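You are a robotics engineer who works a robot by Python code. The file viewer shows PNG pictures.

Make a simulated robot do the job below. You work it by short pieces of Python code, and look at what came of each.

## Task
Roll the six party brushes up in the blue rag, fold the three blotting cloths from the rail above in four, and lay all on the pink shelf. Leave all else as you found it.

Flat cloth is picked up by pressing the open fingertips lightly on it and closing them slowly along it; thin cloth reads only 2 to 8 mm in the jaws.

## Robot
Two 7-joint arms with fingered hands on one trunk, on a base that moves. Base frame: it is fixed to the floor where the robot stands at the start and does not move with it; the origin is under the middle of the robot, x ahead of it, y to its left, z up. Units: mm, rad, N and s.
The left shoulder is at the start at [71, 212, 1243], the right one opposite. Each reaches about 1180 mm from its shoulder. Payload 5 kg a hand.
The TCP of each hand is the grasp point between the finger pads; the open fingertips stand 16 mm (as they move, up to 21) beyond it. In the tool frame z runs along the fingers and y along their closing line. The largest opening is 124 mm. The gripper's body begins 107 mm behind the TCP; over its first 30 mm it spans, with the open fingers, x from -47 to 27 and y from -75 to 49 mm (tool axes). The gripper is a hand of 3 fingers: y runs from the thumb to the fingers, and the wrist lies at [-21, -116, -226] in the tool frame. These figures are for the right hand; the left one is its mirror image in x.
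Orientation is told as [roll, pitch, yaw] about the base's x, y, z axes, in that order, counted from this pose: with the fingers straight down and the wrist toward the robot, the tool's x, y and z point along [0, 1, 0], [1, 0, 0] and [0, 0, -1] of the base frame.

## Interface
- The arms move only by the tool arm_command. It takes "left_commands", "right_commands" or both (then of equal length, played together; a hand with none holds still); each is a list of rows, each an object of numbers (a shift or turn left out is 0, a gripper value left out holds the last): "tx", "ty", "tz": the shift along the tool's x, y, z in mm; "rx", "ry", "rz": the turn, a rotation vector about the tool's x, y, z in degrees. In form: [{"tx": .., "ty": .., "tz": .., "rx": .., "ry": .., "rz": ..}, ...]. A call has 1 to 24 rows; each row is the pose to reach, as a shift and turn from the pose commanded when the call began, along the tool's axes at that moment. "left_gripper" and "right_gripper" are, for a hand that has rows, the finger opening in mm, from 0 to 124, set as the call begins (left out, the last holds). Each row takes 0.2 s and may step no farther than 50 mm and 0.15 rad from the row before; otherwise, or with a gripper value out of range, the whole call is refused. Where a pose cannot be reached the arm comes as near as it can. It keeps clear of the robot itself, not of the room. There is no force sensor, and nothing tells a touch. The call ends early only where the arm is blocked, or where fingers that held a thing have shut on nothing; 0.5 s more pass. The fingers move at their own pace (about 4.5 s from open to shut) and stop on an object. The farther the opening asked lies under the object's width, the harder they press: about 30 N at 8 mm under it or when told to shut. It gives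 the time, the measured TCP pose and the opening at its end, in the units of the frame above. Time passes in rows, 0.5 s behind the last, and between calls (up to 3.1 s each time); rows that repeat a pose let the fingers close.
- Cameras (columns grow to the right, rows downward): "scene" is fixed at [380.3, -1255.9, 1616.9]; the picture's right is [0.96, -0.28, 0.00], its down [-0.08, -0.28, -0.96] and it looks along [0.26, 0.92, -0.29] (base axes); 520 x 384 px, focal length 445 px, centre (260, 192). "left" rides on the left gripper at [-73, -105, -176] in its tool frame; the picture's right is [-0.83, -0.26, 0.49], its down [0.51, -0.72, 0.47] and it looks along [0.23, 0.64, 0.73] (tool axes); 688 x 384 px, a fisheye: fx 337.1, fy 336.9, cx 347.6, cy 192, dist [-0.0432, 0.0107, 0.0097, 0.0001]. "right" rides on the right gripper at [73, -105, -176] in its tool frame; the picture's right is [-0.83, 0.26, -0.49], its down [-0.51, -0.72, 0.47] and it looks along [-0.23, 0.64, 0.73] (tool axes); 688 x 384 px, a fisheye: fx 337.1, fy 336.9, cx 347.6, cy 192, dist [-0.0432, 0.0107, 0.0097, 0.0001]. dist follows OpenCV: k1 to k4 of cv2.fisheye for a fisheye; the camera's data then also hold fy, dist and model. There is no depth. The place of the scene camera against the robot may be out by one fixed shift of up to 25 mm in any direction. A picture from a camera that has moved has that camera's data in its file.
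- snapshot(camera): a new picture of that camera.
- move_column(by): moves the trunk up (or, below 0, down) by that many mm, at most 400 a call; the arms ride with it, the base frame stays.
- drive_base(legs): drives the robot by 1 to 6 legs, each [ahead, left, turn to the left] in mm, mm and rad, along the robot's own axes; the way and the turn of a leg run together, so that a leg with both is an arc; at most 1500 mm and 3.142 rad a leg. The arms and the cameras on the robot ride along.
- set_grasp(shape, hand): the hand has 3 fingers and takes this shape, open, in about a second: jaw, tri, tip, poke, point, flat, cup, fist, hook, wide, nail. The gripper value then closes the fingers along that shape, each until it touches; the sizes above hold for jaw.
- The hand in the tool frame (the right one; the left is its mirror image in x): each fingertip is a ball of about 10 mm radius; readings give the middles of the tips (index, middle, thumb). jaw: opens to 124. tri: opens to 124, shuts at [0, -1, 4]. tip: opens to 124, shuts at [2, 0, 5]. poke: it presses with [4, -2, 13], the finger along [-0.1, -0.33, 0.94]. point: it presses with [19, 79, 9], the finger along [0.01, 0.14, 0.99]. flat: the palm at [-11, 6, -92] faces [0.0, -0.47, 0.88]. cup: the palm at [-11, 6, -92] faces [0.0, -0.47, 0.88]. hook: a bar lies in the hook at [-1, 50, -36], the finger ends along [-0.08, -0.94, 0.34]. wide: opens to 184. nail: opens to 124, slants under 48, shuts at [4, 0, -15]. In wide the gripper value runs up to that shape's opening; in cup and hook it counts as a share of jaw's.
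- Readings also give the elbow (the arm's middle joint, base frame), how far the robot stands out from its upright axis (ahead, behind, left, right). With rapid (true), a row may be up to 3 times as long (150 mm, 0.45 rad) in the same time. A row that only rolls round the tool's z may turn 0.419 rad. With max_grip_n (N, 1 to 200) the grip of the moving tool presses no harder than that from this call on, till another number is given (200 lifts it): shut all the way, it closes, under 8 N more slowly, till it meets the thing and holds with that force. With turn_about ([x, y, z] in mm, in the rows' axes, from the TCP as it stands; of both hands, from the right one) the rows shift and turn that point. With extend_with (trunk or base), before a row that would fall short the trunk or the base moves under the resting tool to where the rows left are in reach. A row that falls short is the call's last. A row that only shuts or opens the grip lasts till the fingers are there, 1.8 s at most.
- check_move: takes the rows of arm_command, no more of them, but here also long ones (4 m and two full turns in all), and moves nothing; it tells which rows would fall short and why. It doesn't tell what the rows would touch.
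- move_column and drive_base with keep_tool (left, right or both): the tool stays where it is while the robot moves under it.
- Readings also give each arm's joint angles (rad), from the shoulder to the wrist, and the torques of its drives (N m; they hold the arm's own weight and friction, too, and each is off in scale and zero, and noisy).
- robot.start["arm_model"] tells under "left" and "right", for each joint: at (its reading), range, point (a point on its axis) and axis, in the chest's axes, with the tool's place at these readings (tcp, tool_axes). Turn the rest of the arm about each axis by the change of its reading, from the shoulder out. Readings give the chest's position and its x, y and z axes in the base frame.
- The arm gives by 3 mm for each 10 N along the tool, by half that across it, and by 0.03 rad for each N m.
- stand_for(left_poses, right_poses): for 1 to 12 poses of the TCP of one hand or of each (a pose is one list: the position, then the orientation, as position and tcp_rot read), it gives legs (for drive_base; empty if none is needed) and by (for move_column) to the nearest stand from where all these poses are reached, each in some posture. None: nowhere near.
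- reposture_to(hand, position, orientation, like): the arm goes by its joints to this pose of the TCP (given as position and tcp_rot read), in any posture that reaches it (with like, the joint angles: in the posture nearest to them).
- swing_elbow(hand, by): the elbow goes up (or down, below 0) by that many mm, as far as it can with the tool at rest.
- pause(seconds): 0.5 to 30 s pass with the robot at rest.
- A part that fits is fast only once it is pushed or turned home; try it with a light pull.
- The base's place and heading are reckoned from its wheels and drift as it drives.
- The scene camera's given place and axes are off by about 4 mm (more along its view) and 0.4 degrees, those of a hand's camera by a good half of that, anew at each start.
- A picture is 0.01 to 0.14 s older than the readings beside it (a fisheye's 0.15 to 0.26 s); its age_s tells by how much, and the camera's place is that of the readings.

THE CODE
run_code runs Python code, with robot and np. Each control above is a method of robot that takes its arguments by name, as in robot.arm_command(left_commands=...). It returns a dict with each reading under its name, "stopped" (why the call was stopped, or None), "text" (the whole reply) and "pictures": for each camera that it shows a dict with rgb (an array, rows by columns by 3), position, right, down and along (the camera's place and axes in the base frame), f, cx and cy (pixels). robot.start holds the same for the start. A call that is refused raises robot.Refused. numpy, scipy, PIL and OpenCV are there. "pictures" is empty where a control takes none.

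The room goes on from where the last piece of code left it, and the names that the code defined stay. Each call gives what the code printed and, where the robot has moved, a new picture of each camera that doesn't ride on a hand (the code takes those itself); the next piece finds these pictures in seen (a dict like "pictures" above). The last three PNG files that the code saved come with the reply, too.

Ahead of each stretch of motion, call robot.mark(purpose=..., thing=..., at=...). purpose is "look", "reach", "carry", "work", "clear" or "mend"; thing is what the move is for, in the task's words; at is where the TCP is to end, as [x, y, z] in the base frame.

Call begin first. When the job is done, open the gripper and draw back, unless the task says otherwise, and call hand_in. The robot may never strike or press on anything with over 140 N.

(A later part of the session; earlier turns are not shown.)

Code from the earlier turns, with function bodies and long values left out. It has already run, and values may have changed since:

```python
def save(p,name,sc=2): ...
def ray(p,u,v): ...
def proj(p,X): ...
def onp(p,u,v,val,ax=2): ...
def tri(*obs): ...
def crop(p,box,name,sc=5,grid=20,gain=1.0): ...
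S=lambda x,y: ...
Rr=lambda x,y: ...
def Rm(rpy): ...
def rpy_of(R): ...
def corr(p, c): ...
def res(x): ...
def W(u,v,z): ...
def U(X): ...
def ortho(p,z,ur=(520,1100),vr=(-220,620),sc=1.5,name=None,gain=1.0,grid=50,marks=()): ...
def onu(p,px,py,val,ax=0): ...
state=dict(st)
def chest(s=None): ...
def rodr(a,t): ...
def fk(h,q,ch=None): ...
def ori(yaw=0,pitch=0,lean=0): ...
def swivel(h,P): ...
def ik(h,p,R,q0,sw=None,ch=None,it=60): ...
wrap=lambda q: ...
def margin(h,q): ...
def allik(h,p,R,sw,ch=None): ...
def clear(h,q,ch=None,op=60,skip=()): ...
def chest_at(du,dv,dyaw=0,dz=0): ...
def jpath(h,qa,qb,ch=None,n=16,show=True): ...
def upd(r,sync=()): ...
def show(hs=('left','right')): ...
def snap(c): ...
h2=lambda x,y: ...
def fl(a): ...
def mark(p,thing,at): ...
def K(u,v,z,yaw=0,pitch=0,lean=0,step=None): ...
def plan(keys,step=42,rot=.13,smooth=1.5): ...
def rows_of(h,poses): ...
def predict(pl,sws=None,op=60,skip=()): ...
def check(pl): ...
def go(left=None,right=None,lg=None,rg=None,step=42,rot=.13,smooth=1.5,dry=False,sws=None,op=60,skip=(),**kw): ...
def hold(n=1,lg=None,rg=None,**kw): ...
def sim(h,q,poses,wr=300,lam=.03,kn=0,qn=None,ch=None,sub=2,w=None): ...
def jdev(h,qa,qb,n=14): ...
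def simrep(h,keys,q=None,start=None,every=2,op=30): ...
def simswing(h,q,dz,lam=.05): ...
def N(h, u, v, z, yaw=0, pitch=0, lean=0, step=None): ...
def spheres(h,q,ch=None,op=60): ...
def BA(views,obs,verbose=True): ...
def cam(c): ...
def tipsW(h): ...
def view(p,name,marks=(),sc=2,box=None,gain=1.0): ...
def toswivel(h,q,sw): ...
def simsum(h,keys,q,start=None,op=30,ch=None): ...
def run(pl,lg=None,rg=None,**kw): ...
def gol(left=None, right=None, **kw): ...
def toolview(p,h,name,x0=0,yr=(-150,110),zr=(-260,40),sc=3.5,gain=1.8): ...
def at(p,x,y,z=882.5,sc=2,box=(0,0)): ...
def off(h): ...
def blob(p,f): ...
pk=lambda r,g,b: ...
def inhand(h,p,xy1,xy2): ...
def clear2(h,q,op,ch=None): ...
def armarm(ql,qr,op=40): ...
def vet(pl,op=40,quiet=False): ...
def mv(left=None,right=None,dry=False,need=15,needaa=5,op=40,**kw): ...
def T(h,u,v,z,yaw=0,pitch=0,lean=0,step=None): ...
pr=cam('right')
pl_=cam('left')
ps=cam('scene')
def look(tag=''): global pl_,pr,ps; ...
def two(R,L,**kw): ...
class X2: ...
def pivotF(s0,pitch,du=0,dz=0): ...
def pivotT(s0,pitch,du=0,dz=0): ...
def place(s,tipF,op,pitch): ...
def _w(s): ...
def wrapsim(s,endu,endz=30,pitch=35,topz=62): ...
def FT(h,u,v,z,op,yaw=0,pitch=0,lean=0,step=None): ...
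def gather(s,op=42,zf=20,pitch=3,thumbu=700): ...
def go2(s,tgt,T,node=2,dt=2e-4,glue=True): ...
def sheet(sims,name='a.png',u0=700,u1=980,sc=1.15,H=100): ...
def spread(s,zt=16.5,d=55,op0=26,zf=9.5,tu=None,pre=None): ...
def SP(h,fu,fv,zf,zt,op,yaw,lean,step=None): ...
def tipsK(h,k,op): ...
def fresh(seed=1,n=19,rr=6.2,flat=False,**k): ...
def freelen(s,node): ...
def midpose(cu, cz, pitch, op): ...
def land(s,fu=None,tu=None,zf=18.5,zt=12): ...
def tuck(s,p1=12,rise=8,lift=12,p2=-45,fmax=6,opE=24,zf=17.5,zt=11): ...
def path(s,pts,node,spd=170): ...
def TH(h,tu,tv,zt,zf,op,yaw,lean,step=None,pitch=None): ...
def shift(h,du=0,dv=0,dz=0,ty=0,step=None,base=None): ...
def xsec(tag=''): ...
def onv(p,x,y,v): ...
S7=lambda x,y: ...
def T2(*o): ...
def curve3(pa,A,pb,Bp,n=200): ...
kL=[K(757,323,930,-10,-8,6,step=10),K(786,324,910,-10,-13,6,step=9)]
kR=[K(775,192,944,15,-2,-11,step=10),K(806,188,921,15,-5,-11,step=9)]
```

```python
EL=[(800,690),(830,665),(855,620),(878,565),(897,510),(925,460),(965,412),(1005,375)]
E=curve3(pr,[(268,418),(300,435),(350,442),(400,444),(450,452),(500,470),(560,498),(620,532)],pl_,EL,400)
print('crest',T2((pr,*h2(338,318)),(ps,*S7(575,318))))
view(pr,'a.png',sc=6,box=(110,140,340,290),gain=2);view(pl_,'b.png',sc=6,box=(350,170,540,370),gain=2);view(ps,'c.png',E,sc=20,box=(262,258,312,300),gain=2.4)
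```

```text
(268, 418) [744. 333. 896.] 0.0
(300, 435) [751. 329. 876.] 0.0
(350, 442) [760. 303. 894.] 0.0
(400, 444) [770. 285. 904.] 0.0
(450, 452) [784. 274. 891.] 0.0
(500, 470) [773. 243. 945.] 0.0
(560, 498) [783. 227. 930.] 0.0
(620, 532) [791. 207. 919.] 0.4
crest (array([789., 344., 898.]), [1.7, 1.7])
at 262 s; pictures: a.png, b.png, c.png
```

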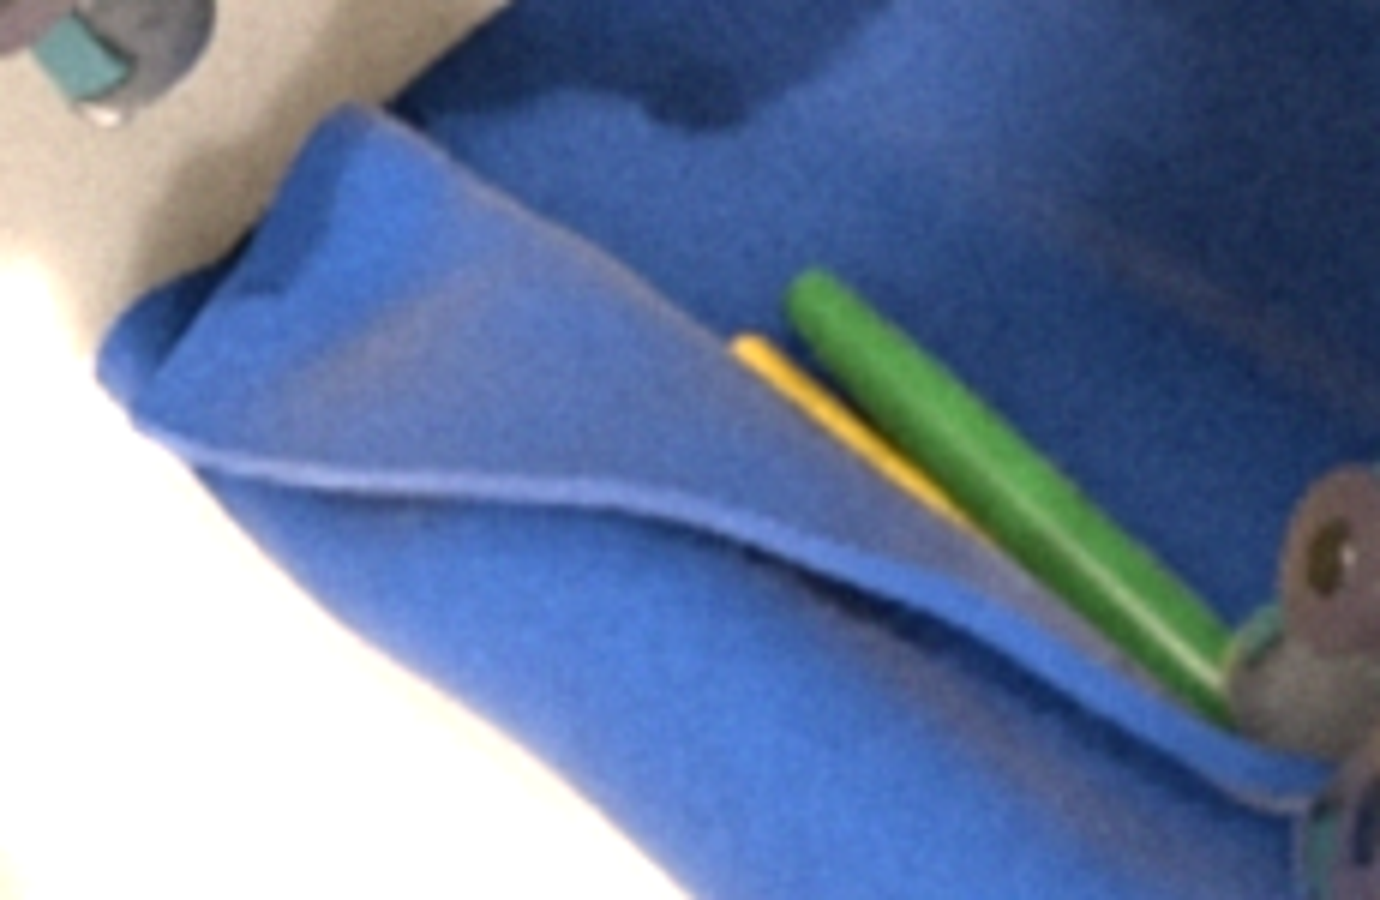

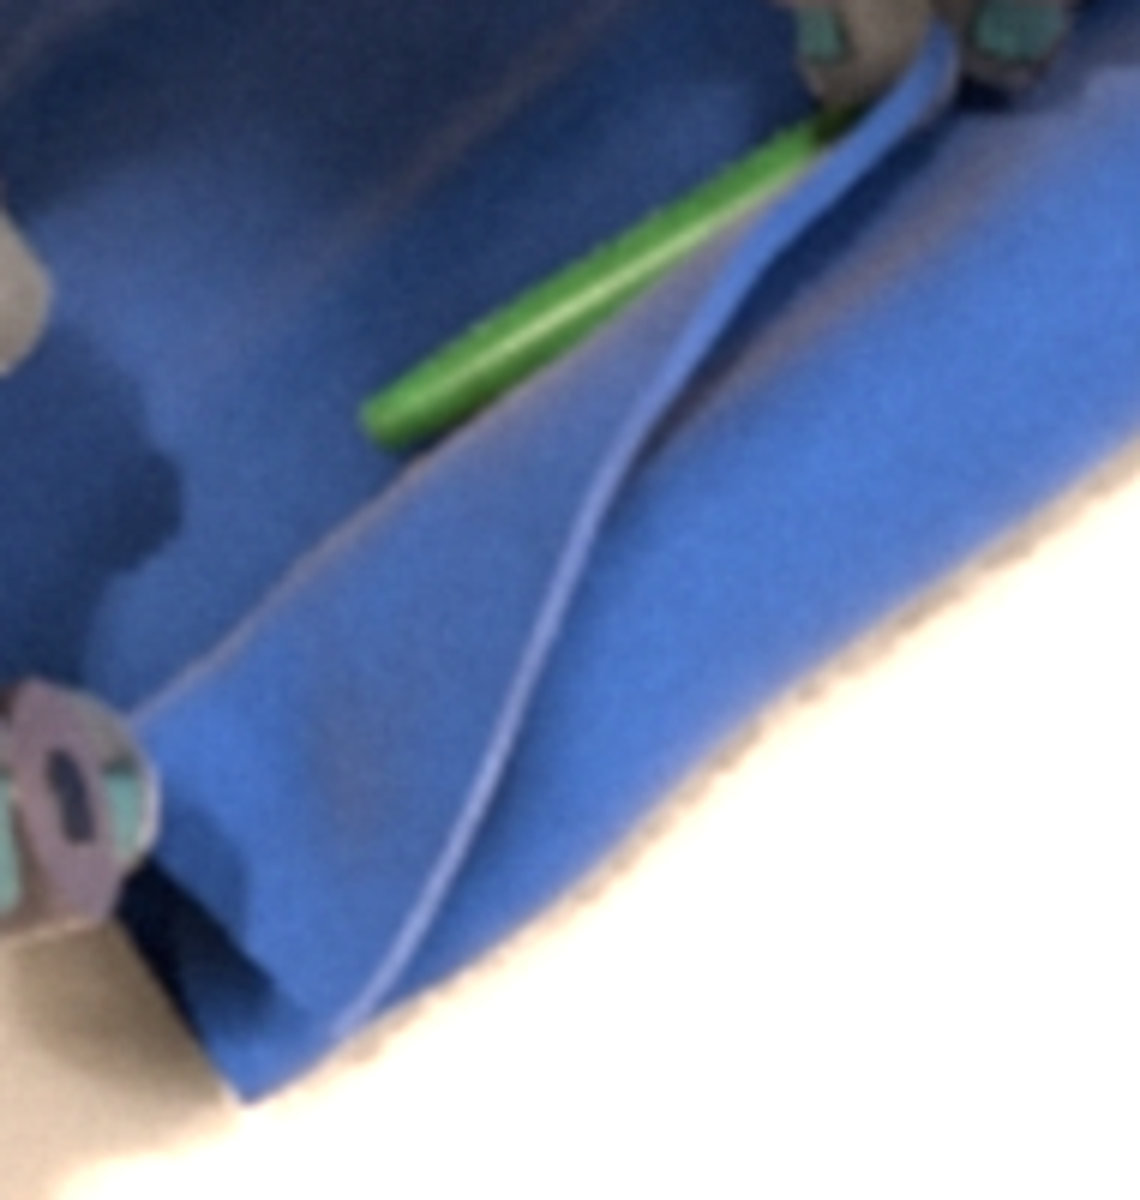

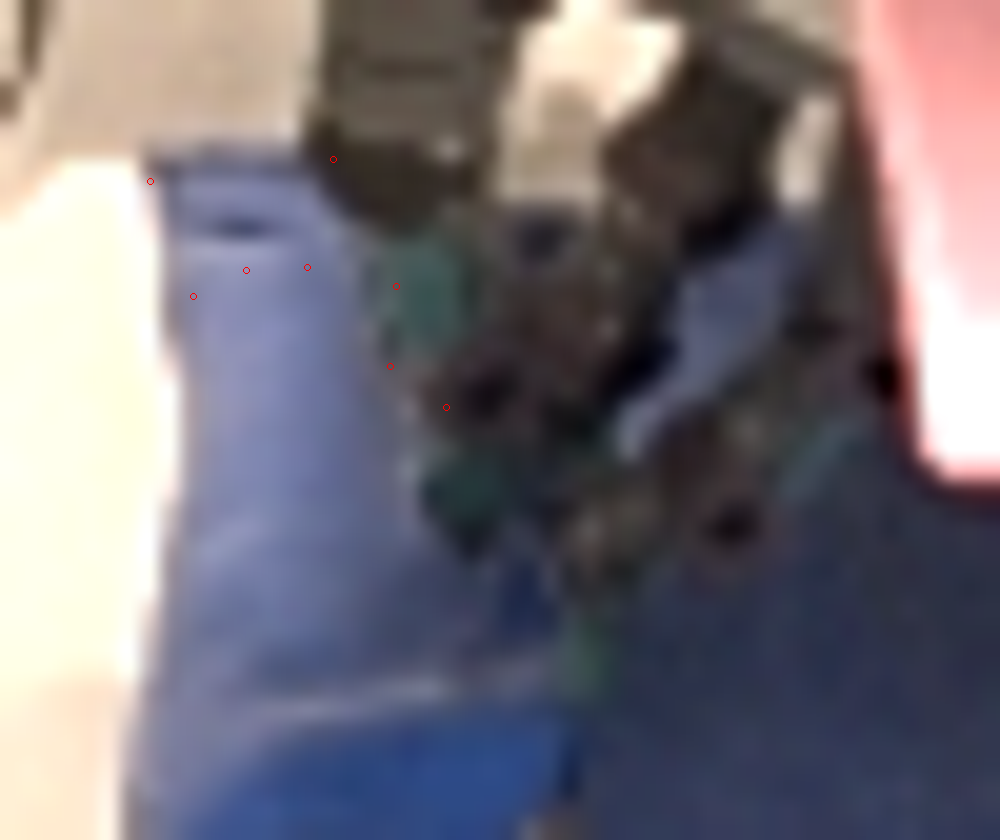

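```python
kL=[TH('left',735,300,935,0,40,-12,10,pitch=8,step=16),TH('left',738,297,916,0,40,-12,10,pitch=8,step=10),TH('left',765,293,917.5,0,40,-12,10,pitch=8,step=9),TH('left',795,290,916,0,40,-12,10,pitch=8,step=9),TH('left',822,290,908,0,40,-12,10,pitch=10,step=9)]
mark('work','blue rag',U(kL[-1][0]))
mv(left=kL,op=40,lg=40)
show(['left']);look()
```

```text
vet 17 rows {'left': ((21, 'palm', 'shelf', 0), 'marg', (0.52, 6), 'sw', 16, 'err', 0)} arms (20, 'cam', 'cam', 12)
left tcp [850.4 284.4 916.4] ypl [-11.8   9.8  10.1] w 37.3 q [ 1.28  0.22 -0.2   1.26  0.67 -1.26 -0.17] sw 17 elb [305. 347. 946.] (52, 'flange', 'shelf')
t 265.7 stopped None base [-78.3, -7.9, -0.133] chest [-25.5, -17.1, 1252.1] [-438.0, 126.0]
at 266 s; pictures: scene, a.png, b.png, c.png
```

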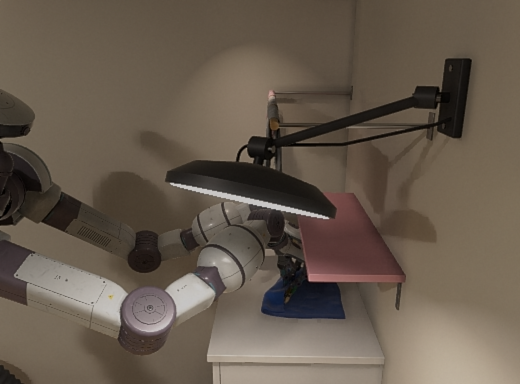

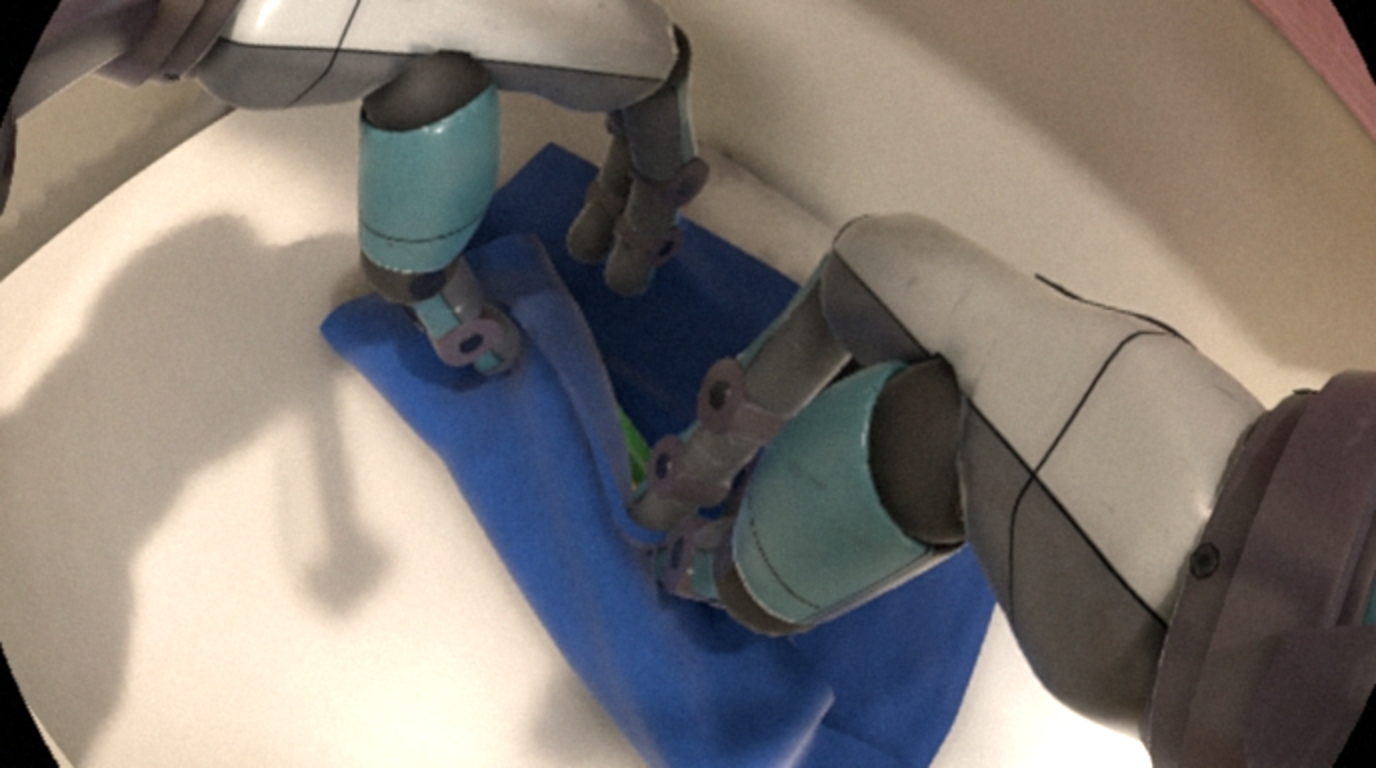

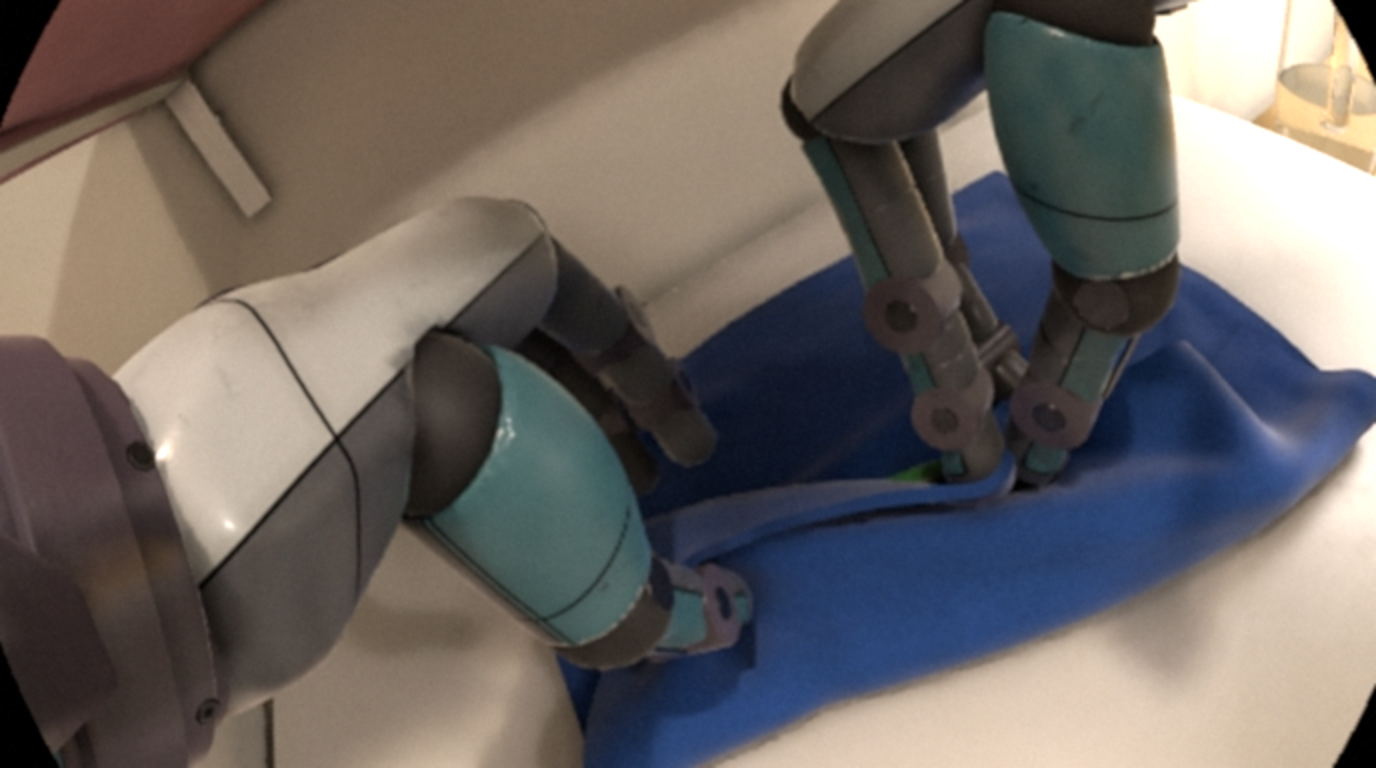

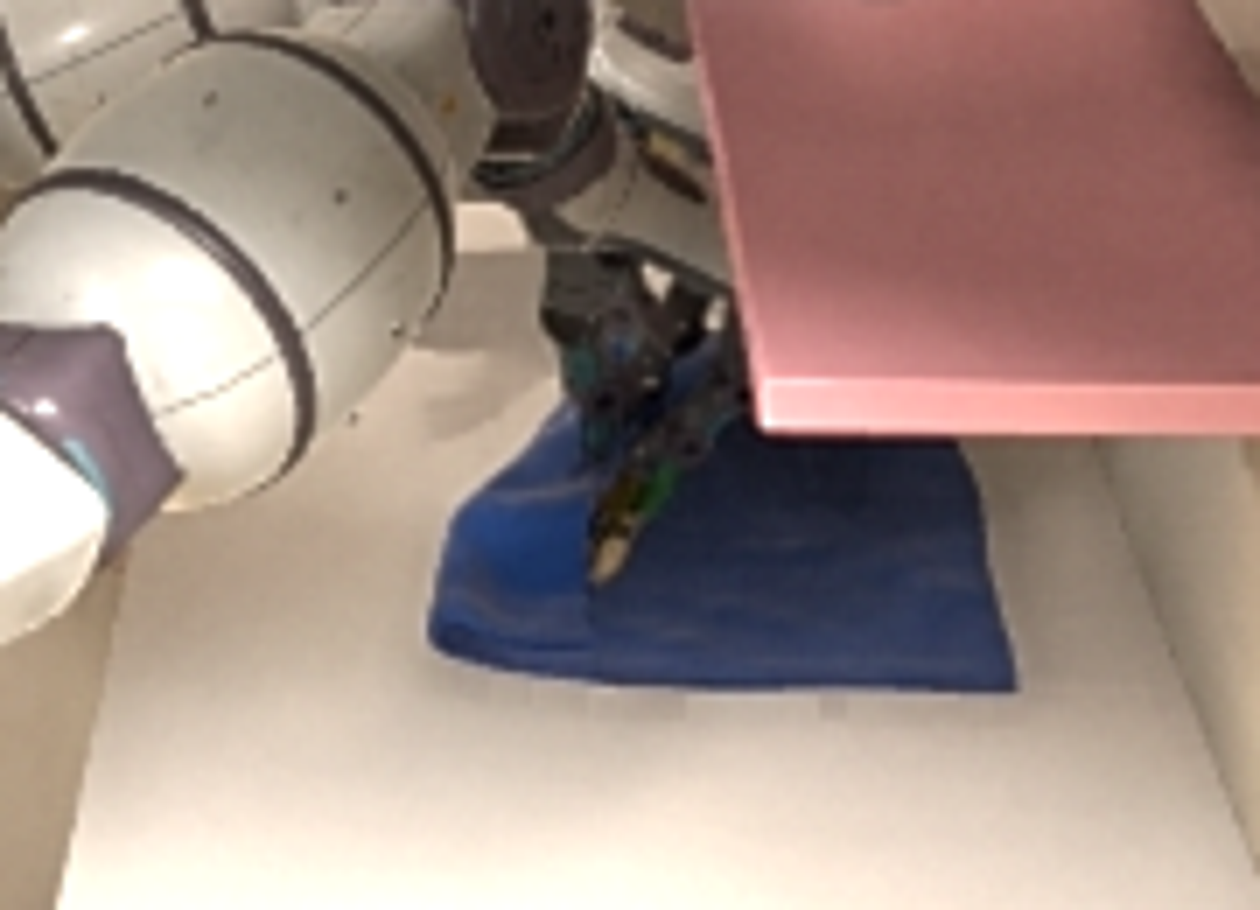

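```python
ortho(pr,892,ur=(690,1020),vr=(20,390),sc=3,name='a.png',gain=1.8);ortho(pl_,892,ur=(690,1020),vr=(20,390),sc=3,name='b.png',gain=1.8)
view(ps,'c.png',sc=14,box=(255,260,352,325),gain=2.6)
print(tipsW('left').round(1),tipsW('right').round(1))
for xy in [(600,580),(660,485),(430,640),(590,640),(1015,690)]: print(xy,at(ps,*xy,886,7,(200,220)))
```

```text
[[877.6 268.4 918.7]
 [883.7 292.2 913.8]
 [820.6 290.5 907.3]] [[803.3 201.7 917.8]
 [811.3 174.  912.9]
 [794.4 186.3 918.1]]
(600, 580) [792.1 113.2 886. ]
(660, 485) [822.7 196.3 886. ]
(430, 640) [719.3  64.3 886. ]
(590, 640) [786.2  65.4 886. ]
(1015, 690) [957.8  30.9 886. ]
at 266 s; pictures: a.png, b.png, c.png
```

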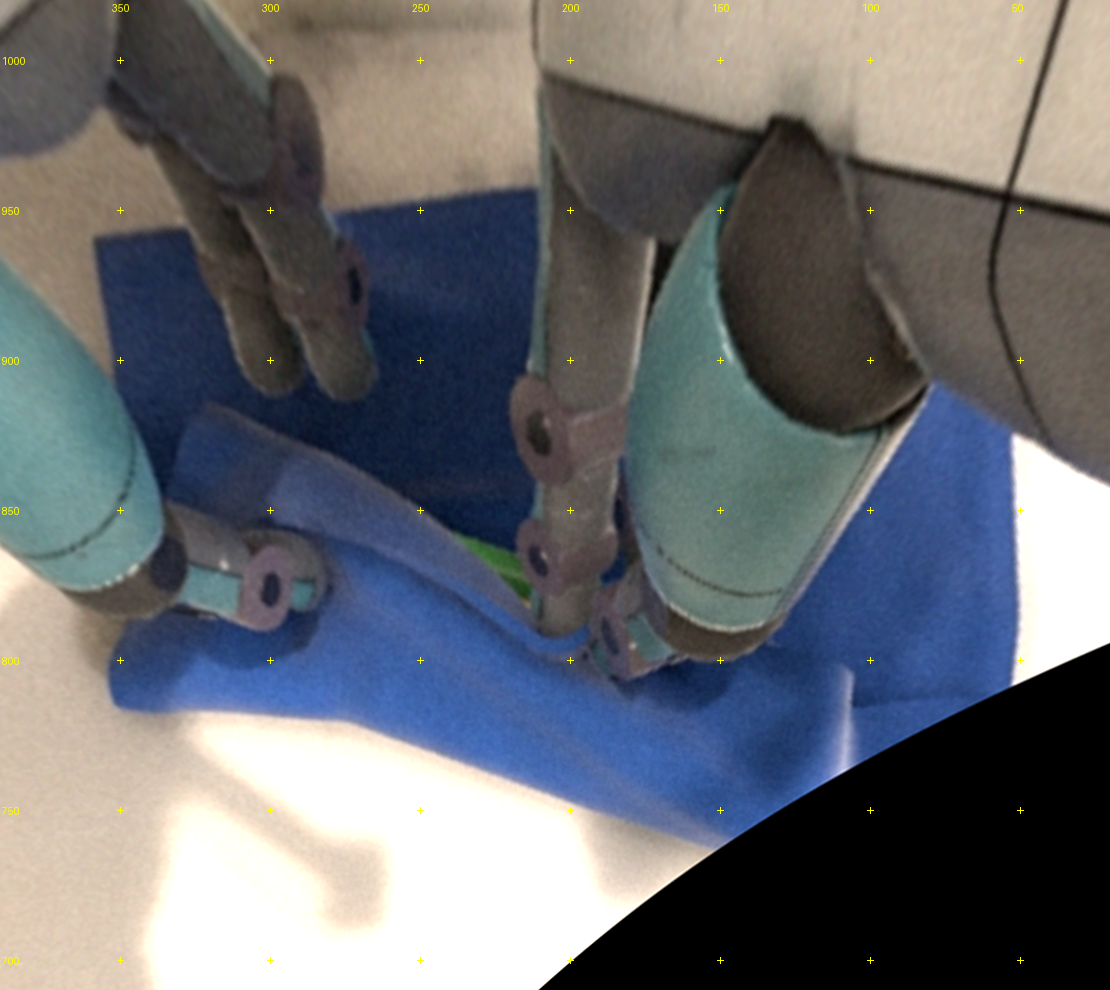

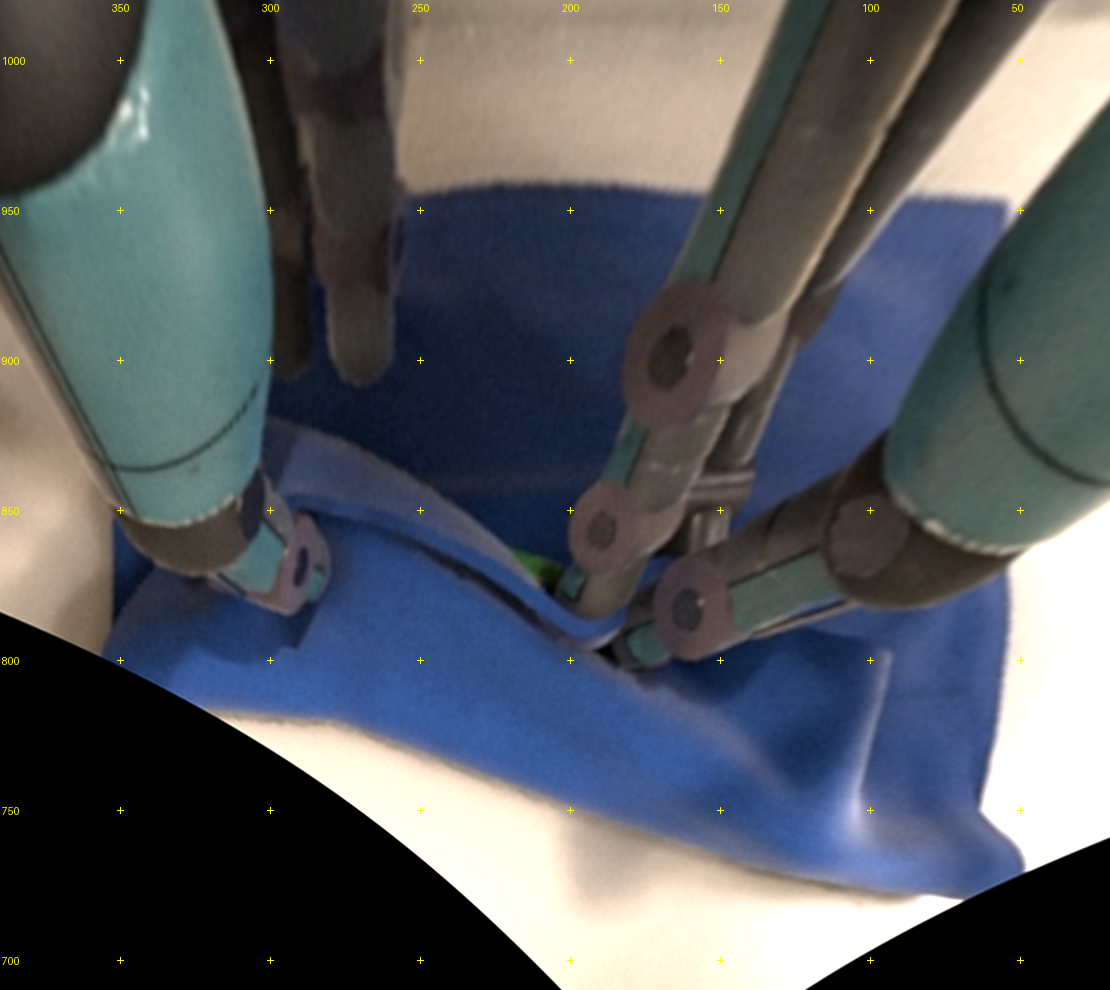

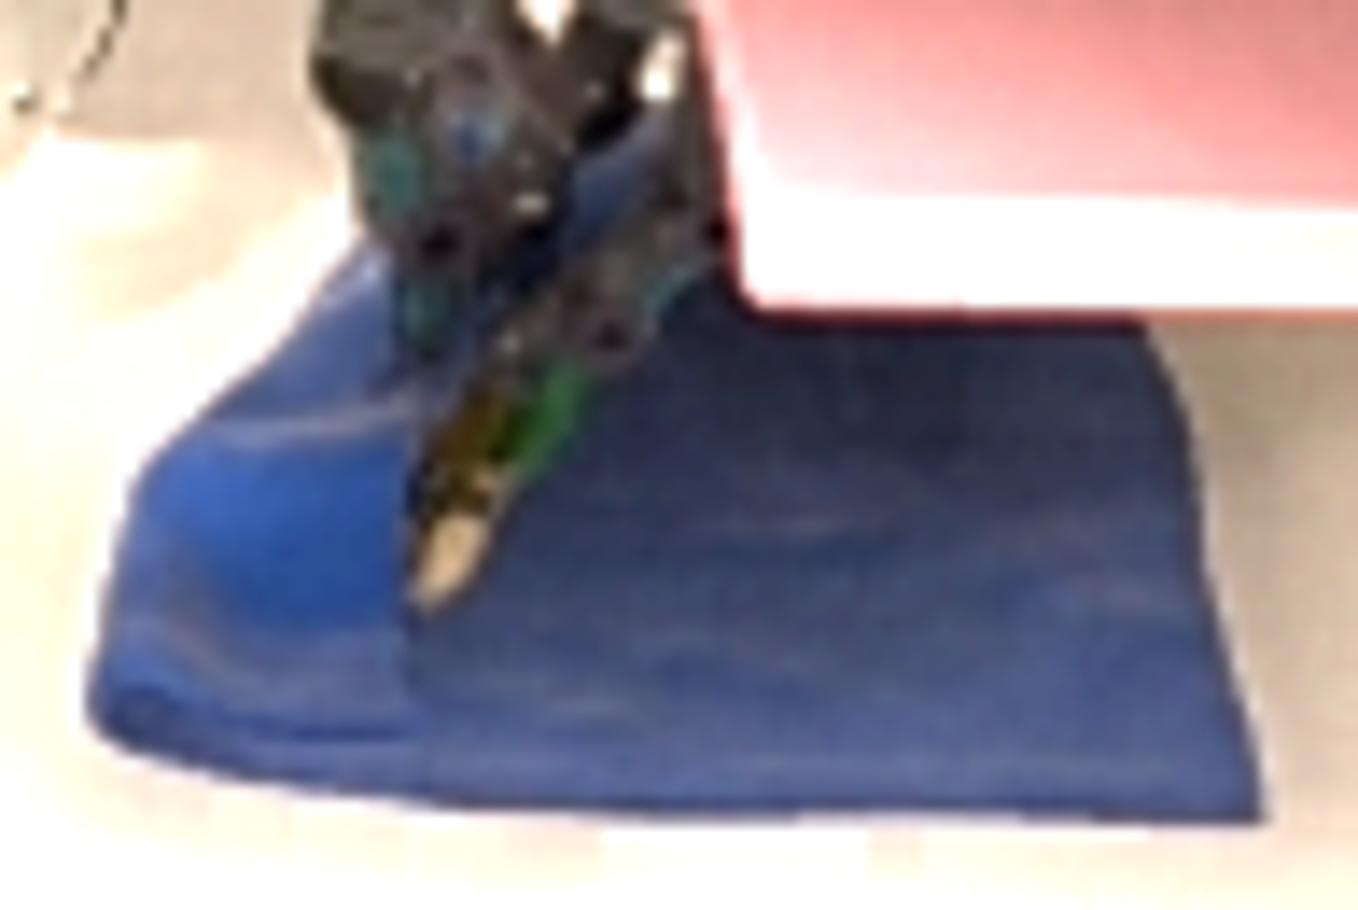

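```python
kL=[TH('left',800,290,908.5,0,40,-12,10,pitch=10,step=7),TH('left',778,291,911,0,40,-12,10,pitch=9,step=7)]
mark('mend','six party brushes',U(kL[-1][0]))
mv(left=kL,op=40,lg=40)
show(['left']);print(tipsW('left').round(1));look()
ortho(pr,892,ur=(690,1020),vr=(20,390),sc=3,name='a.png',gain=1.8)
```

```text
vet 8 rows {'left': ((55, 'flange', 'shelf', 0), 'marg', (0.63, 2), 'sw', 18, 'err', 0)} arms (21, 'cam', 'cam', 0)
left tcp [807.  285.1 919.1] ypl [-12.    9.1  10.2] w 40.0 q [ 1.2   0.26 -0.18  1.42  0.68 -1.33 -0.12] sw 18 elb [276. 359. 922.] (58, 'palm', 'shelf')
t 267.9 stopped None base [-78.3, -7.9, -0.133] chest [-25.6, -17.3, 1252.3] [-438.0, 126.0]
[[834.2 269.1 921.1]
 [840.4 292.8 916.1]
 [777.3 291.  911.2]]
at 268 s; pictures: scene, b.png, c.png, a.png
```

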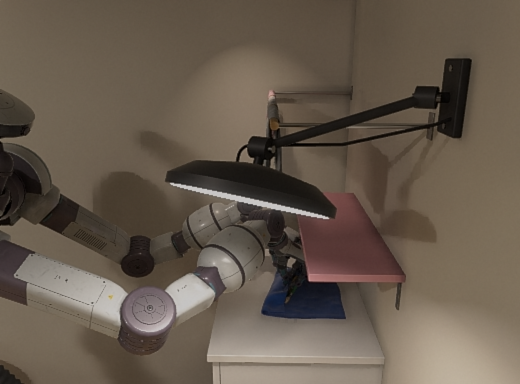

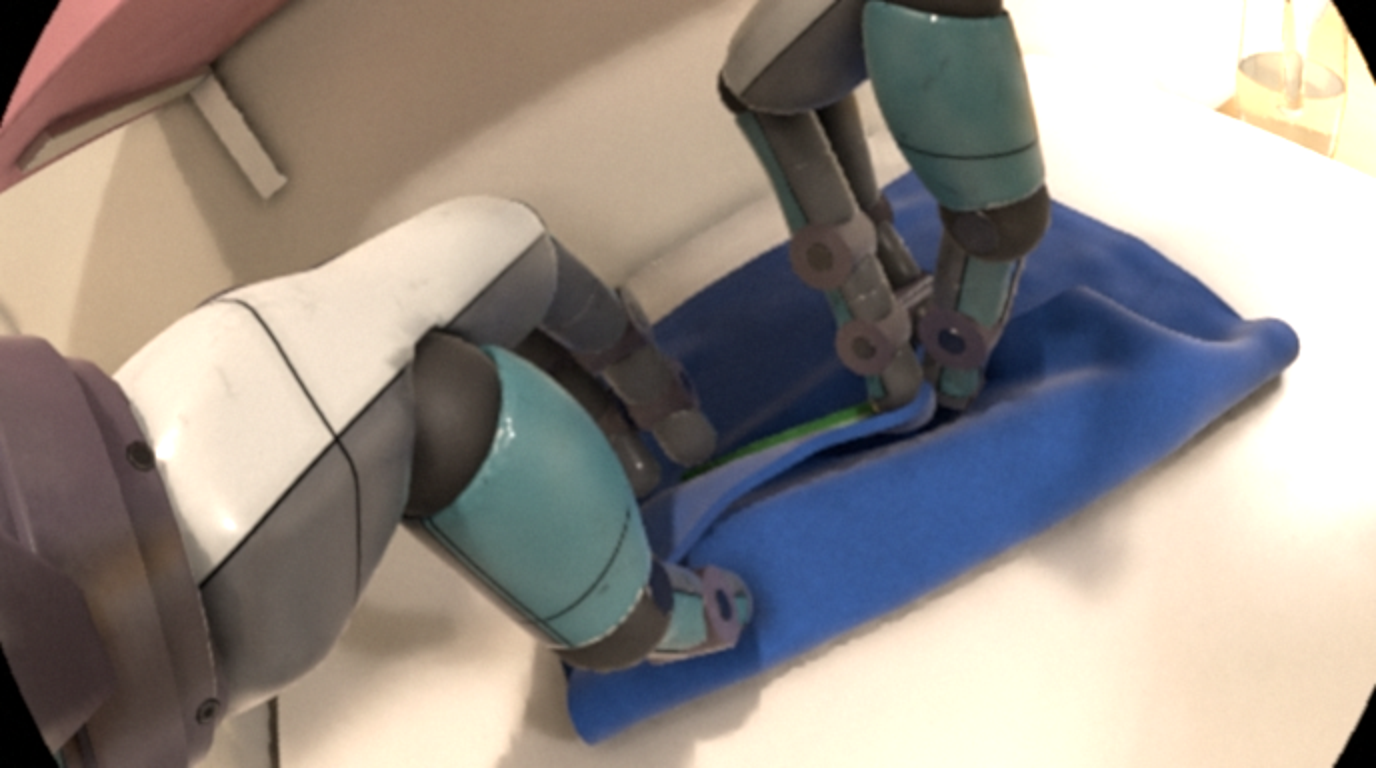

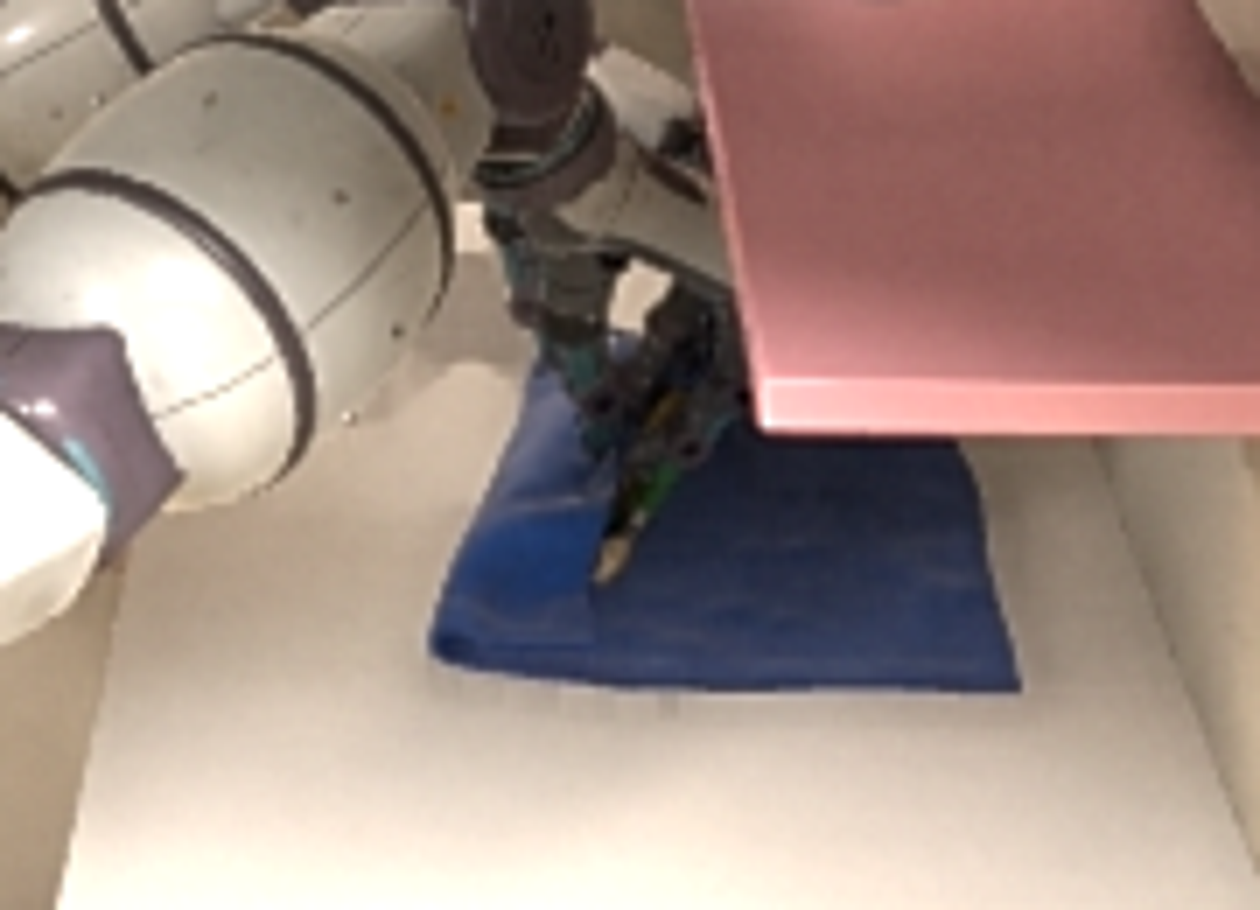

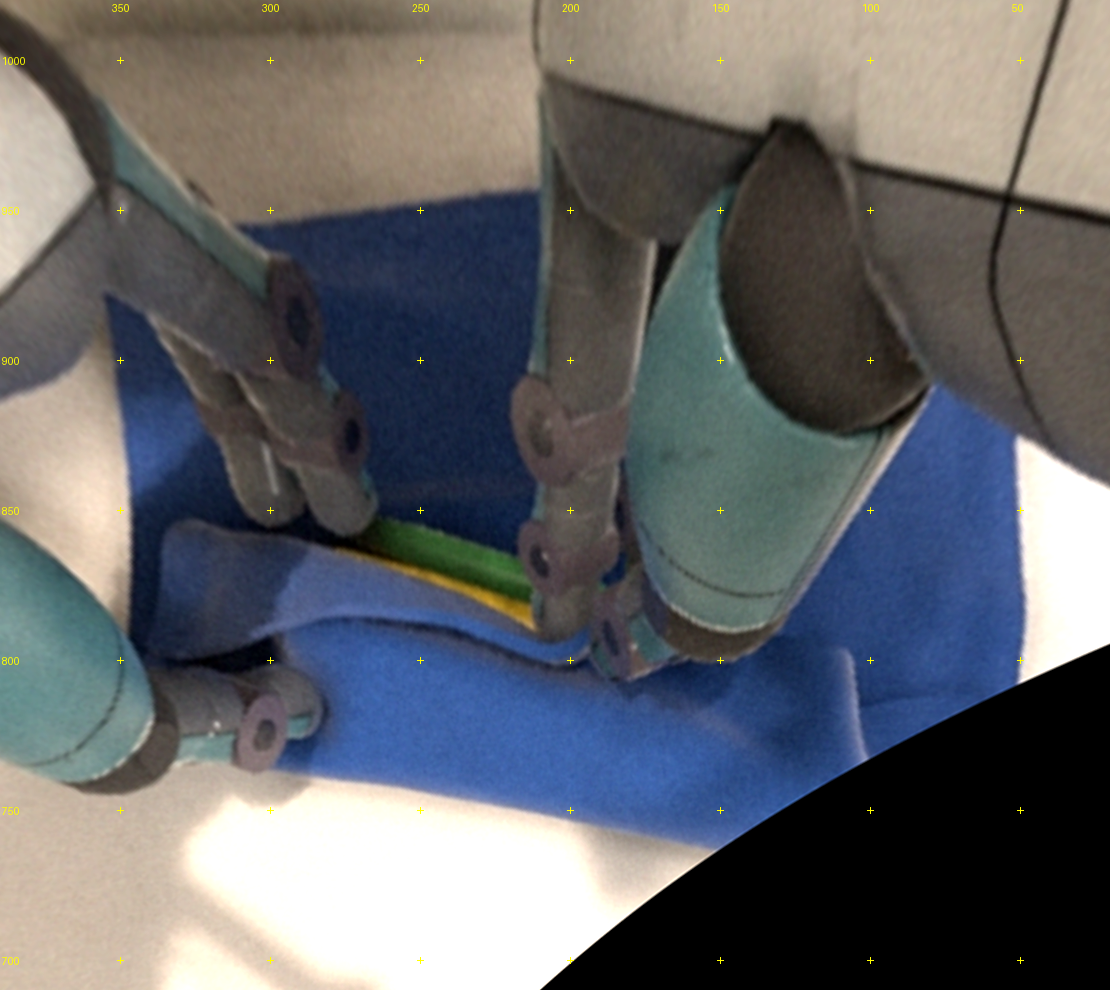

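```python
kL=[TH('left',758,291,911,0,40,-12,10,pitch=9,step=7),TH('left',746,292,910,0,40,-12,10,pitch=9,step=7)]
mv(left=kL,op=40,lg=40)
print(tipsW('left').round(1))
kL=[TH('left',746,305,935,0,40,-10,8,pitch=10,step=6),TH('left',752,322,935,0,40,-8,4,pitch=12,step=10)]
kR=[K(812,186,936,14,-2,-11,step=4),K(770,90,948,6,12,-4,step=24)]
mark('reach','blue rag',(770,90,948))
mv(left=kL,right=kR,op=40,lg=40,rg=40)
show();look()
ortho(pr,890,ur=(680,1000),vr=(20,390),sc=3,name='a.png',gain=1.8);ortho(pl_,890,ur=(680,1000),vr=(20,390),sc=3,name='b.png',gain=1.8)
```

```text
vet 7 rows {'left': ((59, 'palm', 'shelf', 0), 'marg', (0.64, 6), 'sw', 19, 'err', 0)} arms (32, 'cam', 'cam', 0)
[[802.4 270.6 920.1]
 [808.5 294.3 915.1]
 [745.5 292.5 910.4]]
 vet 11 rows {'left': ((49, 'palm', 'shelf', 7), 'marg', (0.63, 6), 'sw', 21, 'err', 0), 'right': ((33, 'wrist', 'shelf', 0), 'marg', (0.61, 6), 'sw', 62, 'err', 0)} arms (52, 'cam', 'cam', 0)
left tcp [781.1 318.3 944.4] ypl [-8.1 12.   4.3] w 40.1 q [ 1.15  0.32 -0.18  1.58  0.58 -1.34 -0.05] sw 21 elb [249. 380. 910.] (49, 'palm', 'shelf')
right tcp [769.7  90.3 948.5] ypl [ 6.  11.8 -4.1] w 42.0 q [ 1.5   0.48 -1.07  1.74  0.4  -1.4   1.11] sw 61 elb [ 446. -357. 1034.] (54, 'palm', 'shelf')
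t 272.4 stopped None base [-78.2, -7.9, -0.133] chest [-25.4, -17.3, 1252.3] [-438.0, 126.0]
at 272 s; pictures: scene, c.png, a.png, b.png
```

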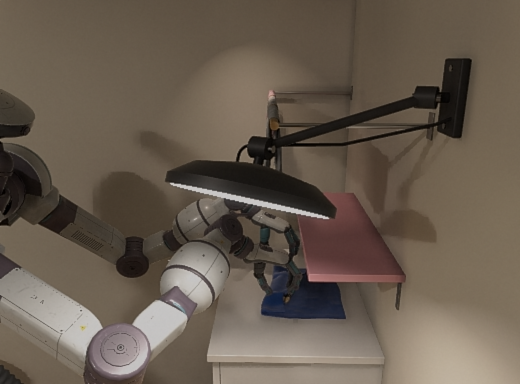

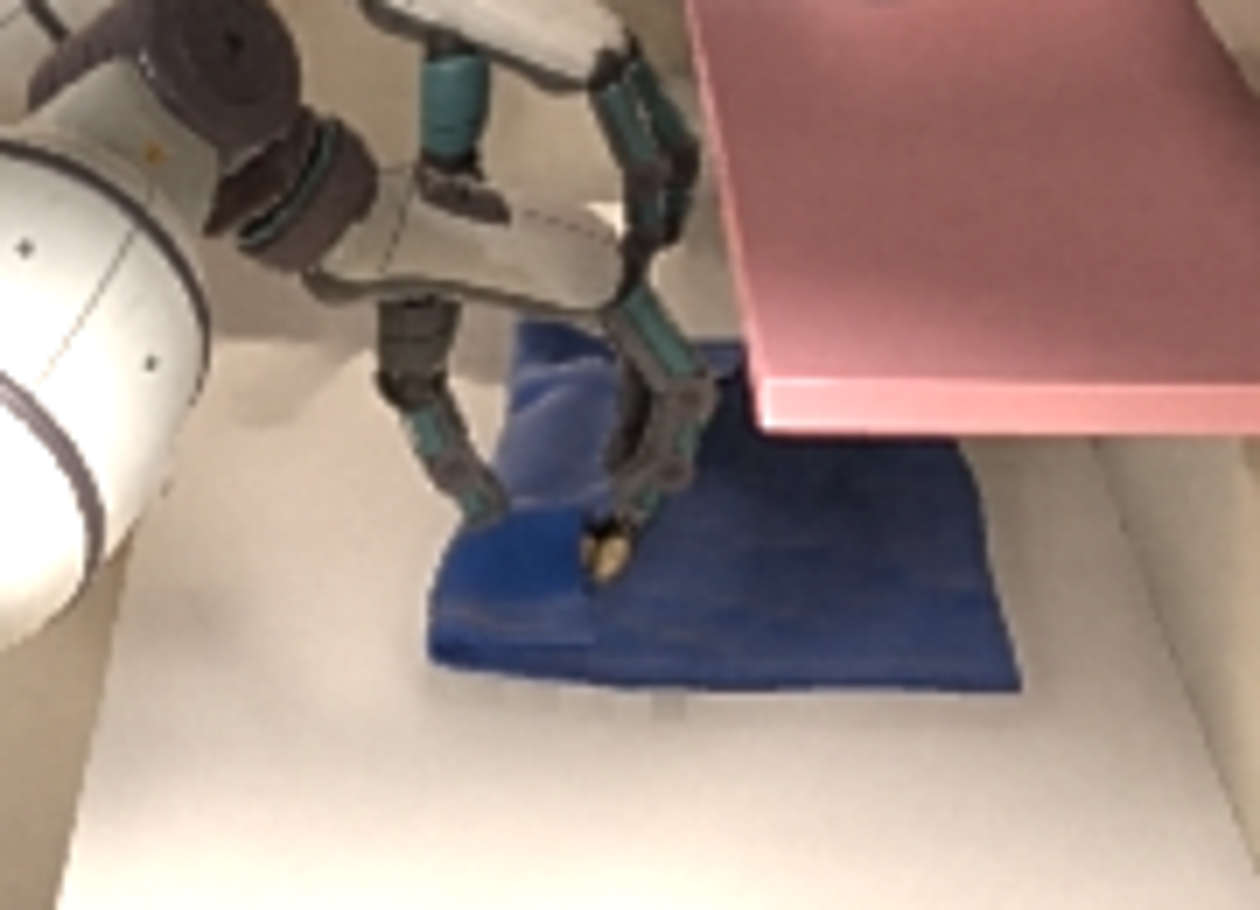

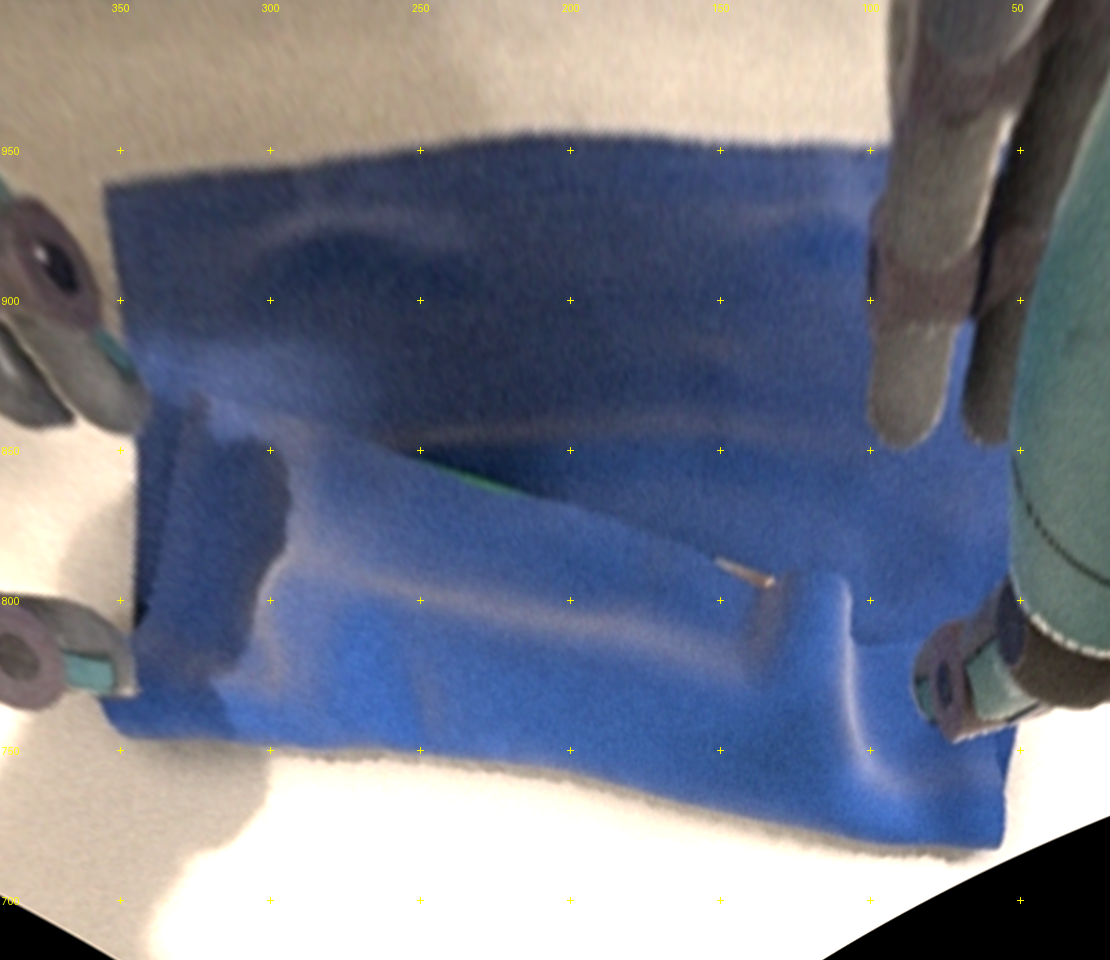

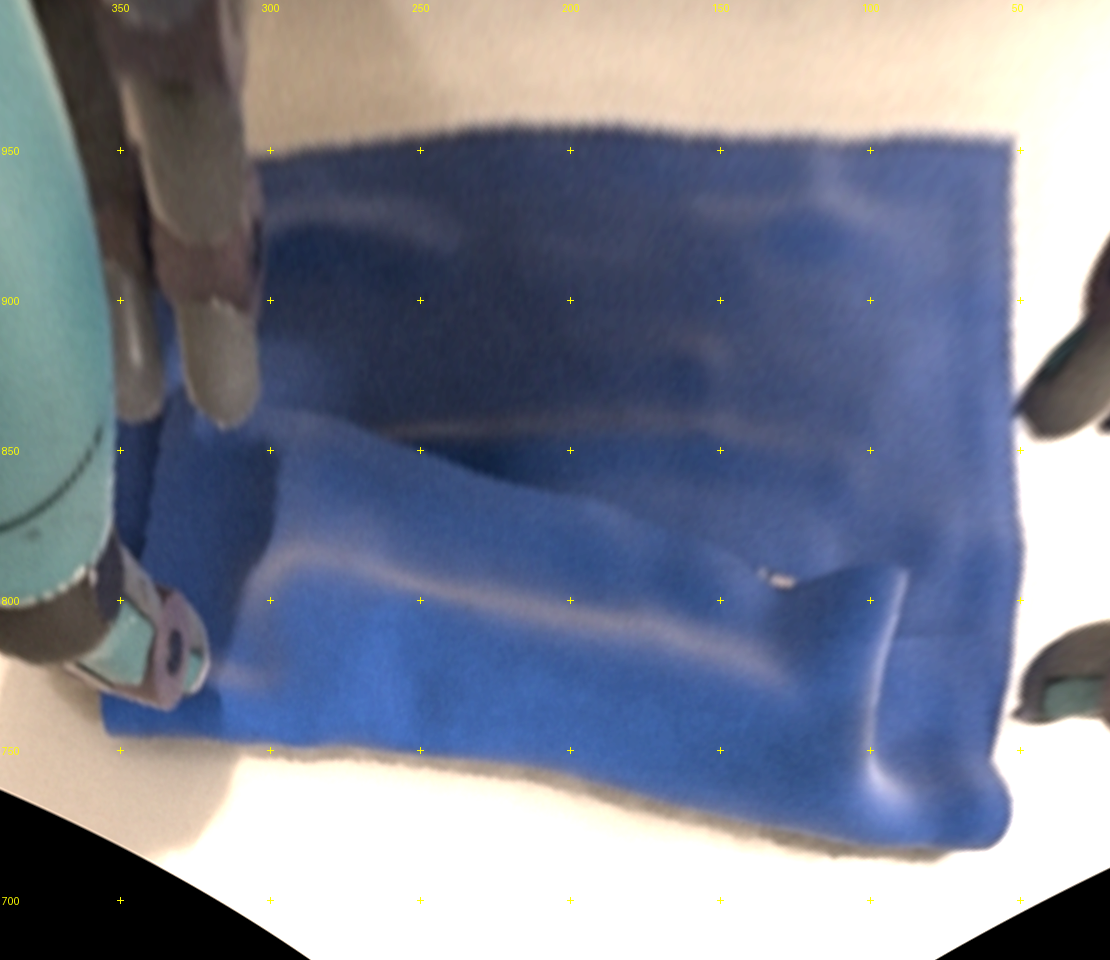

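```python
look()
show()
```

```text
left tcp [781.1 318.3 944.4] ypl [-8.1 12.   4.3] w 40.1 q [ 1.15  0.32 -0.18  1.58  0.58 -1.34 -0.05] sw 21 elb [249. 380. 910.] (49, 'palm', 'shelf')
right tcp [769.7  90.3 948.5] ypl [ 6.  11.8 -4.1] w 42.0 q [ 1.5   0.48 -1.07  1.74  0.4  -1.4   1.11] sw 61 elb [ 446. -357. 1034.] (54, 'palm', 'shelf')
t 272.4 stopped None base [-78.2, -7.9, -0.133] chest [-25.4, -17.3, 1252.3] [-438.0, 126.0]
at 272 s; pictures: a.png, b.png, c.png
```

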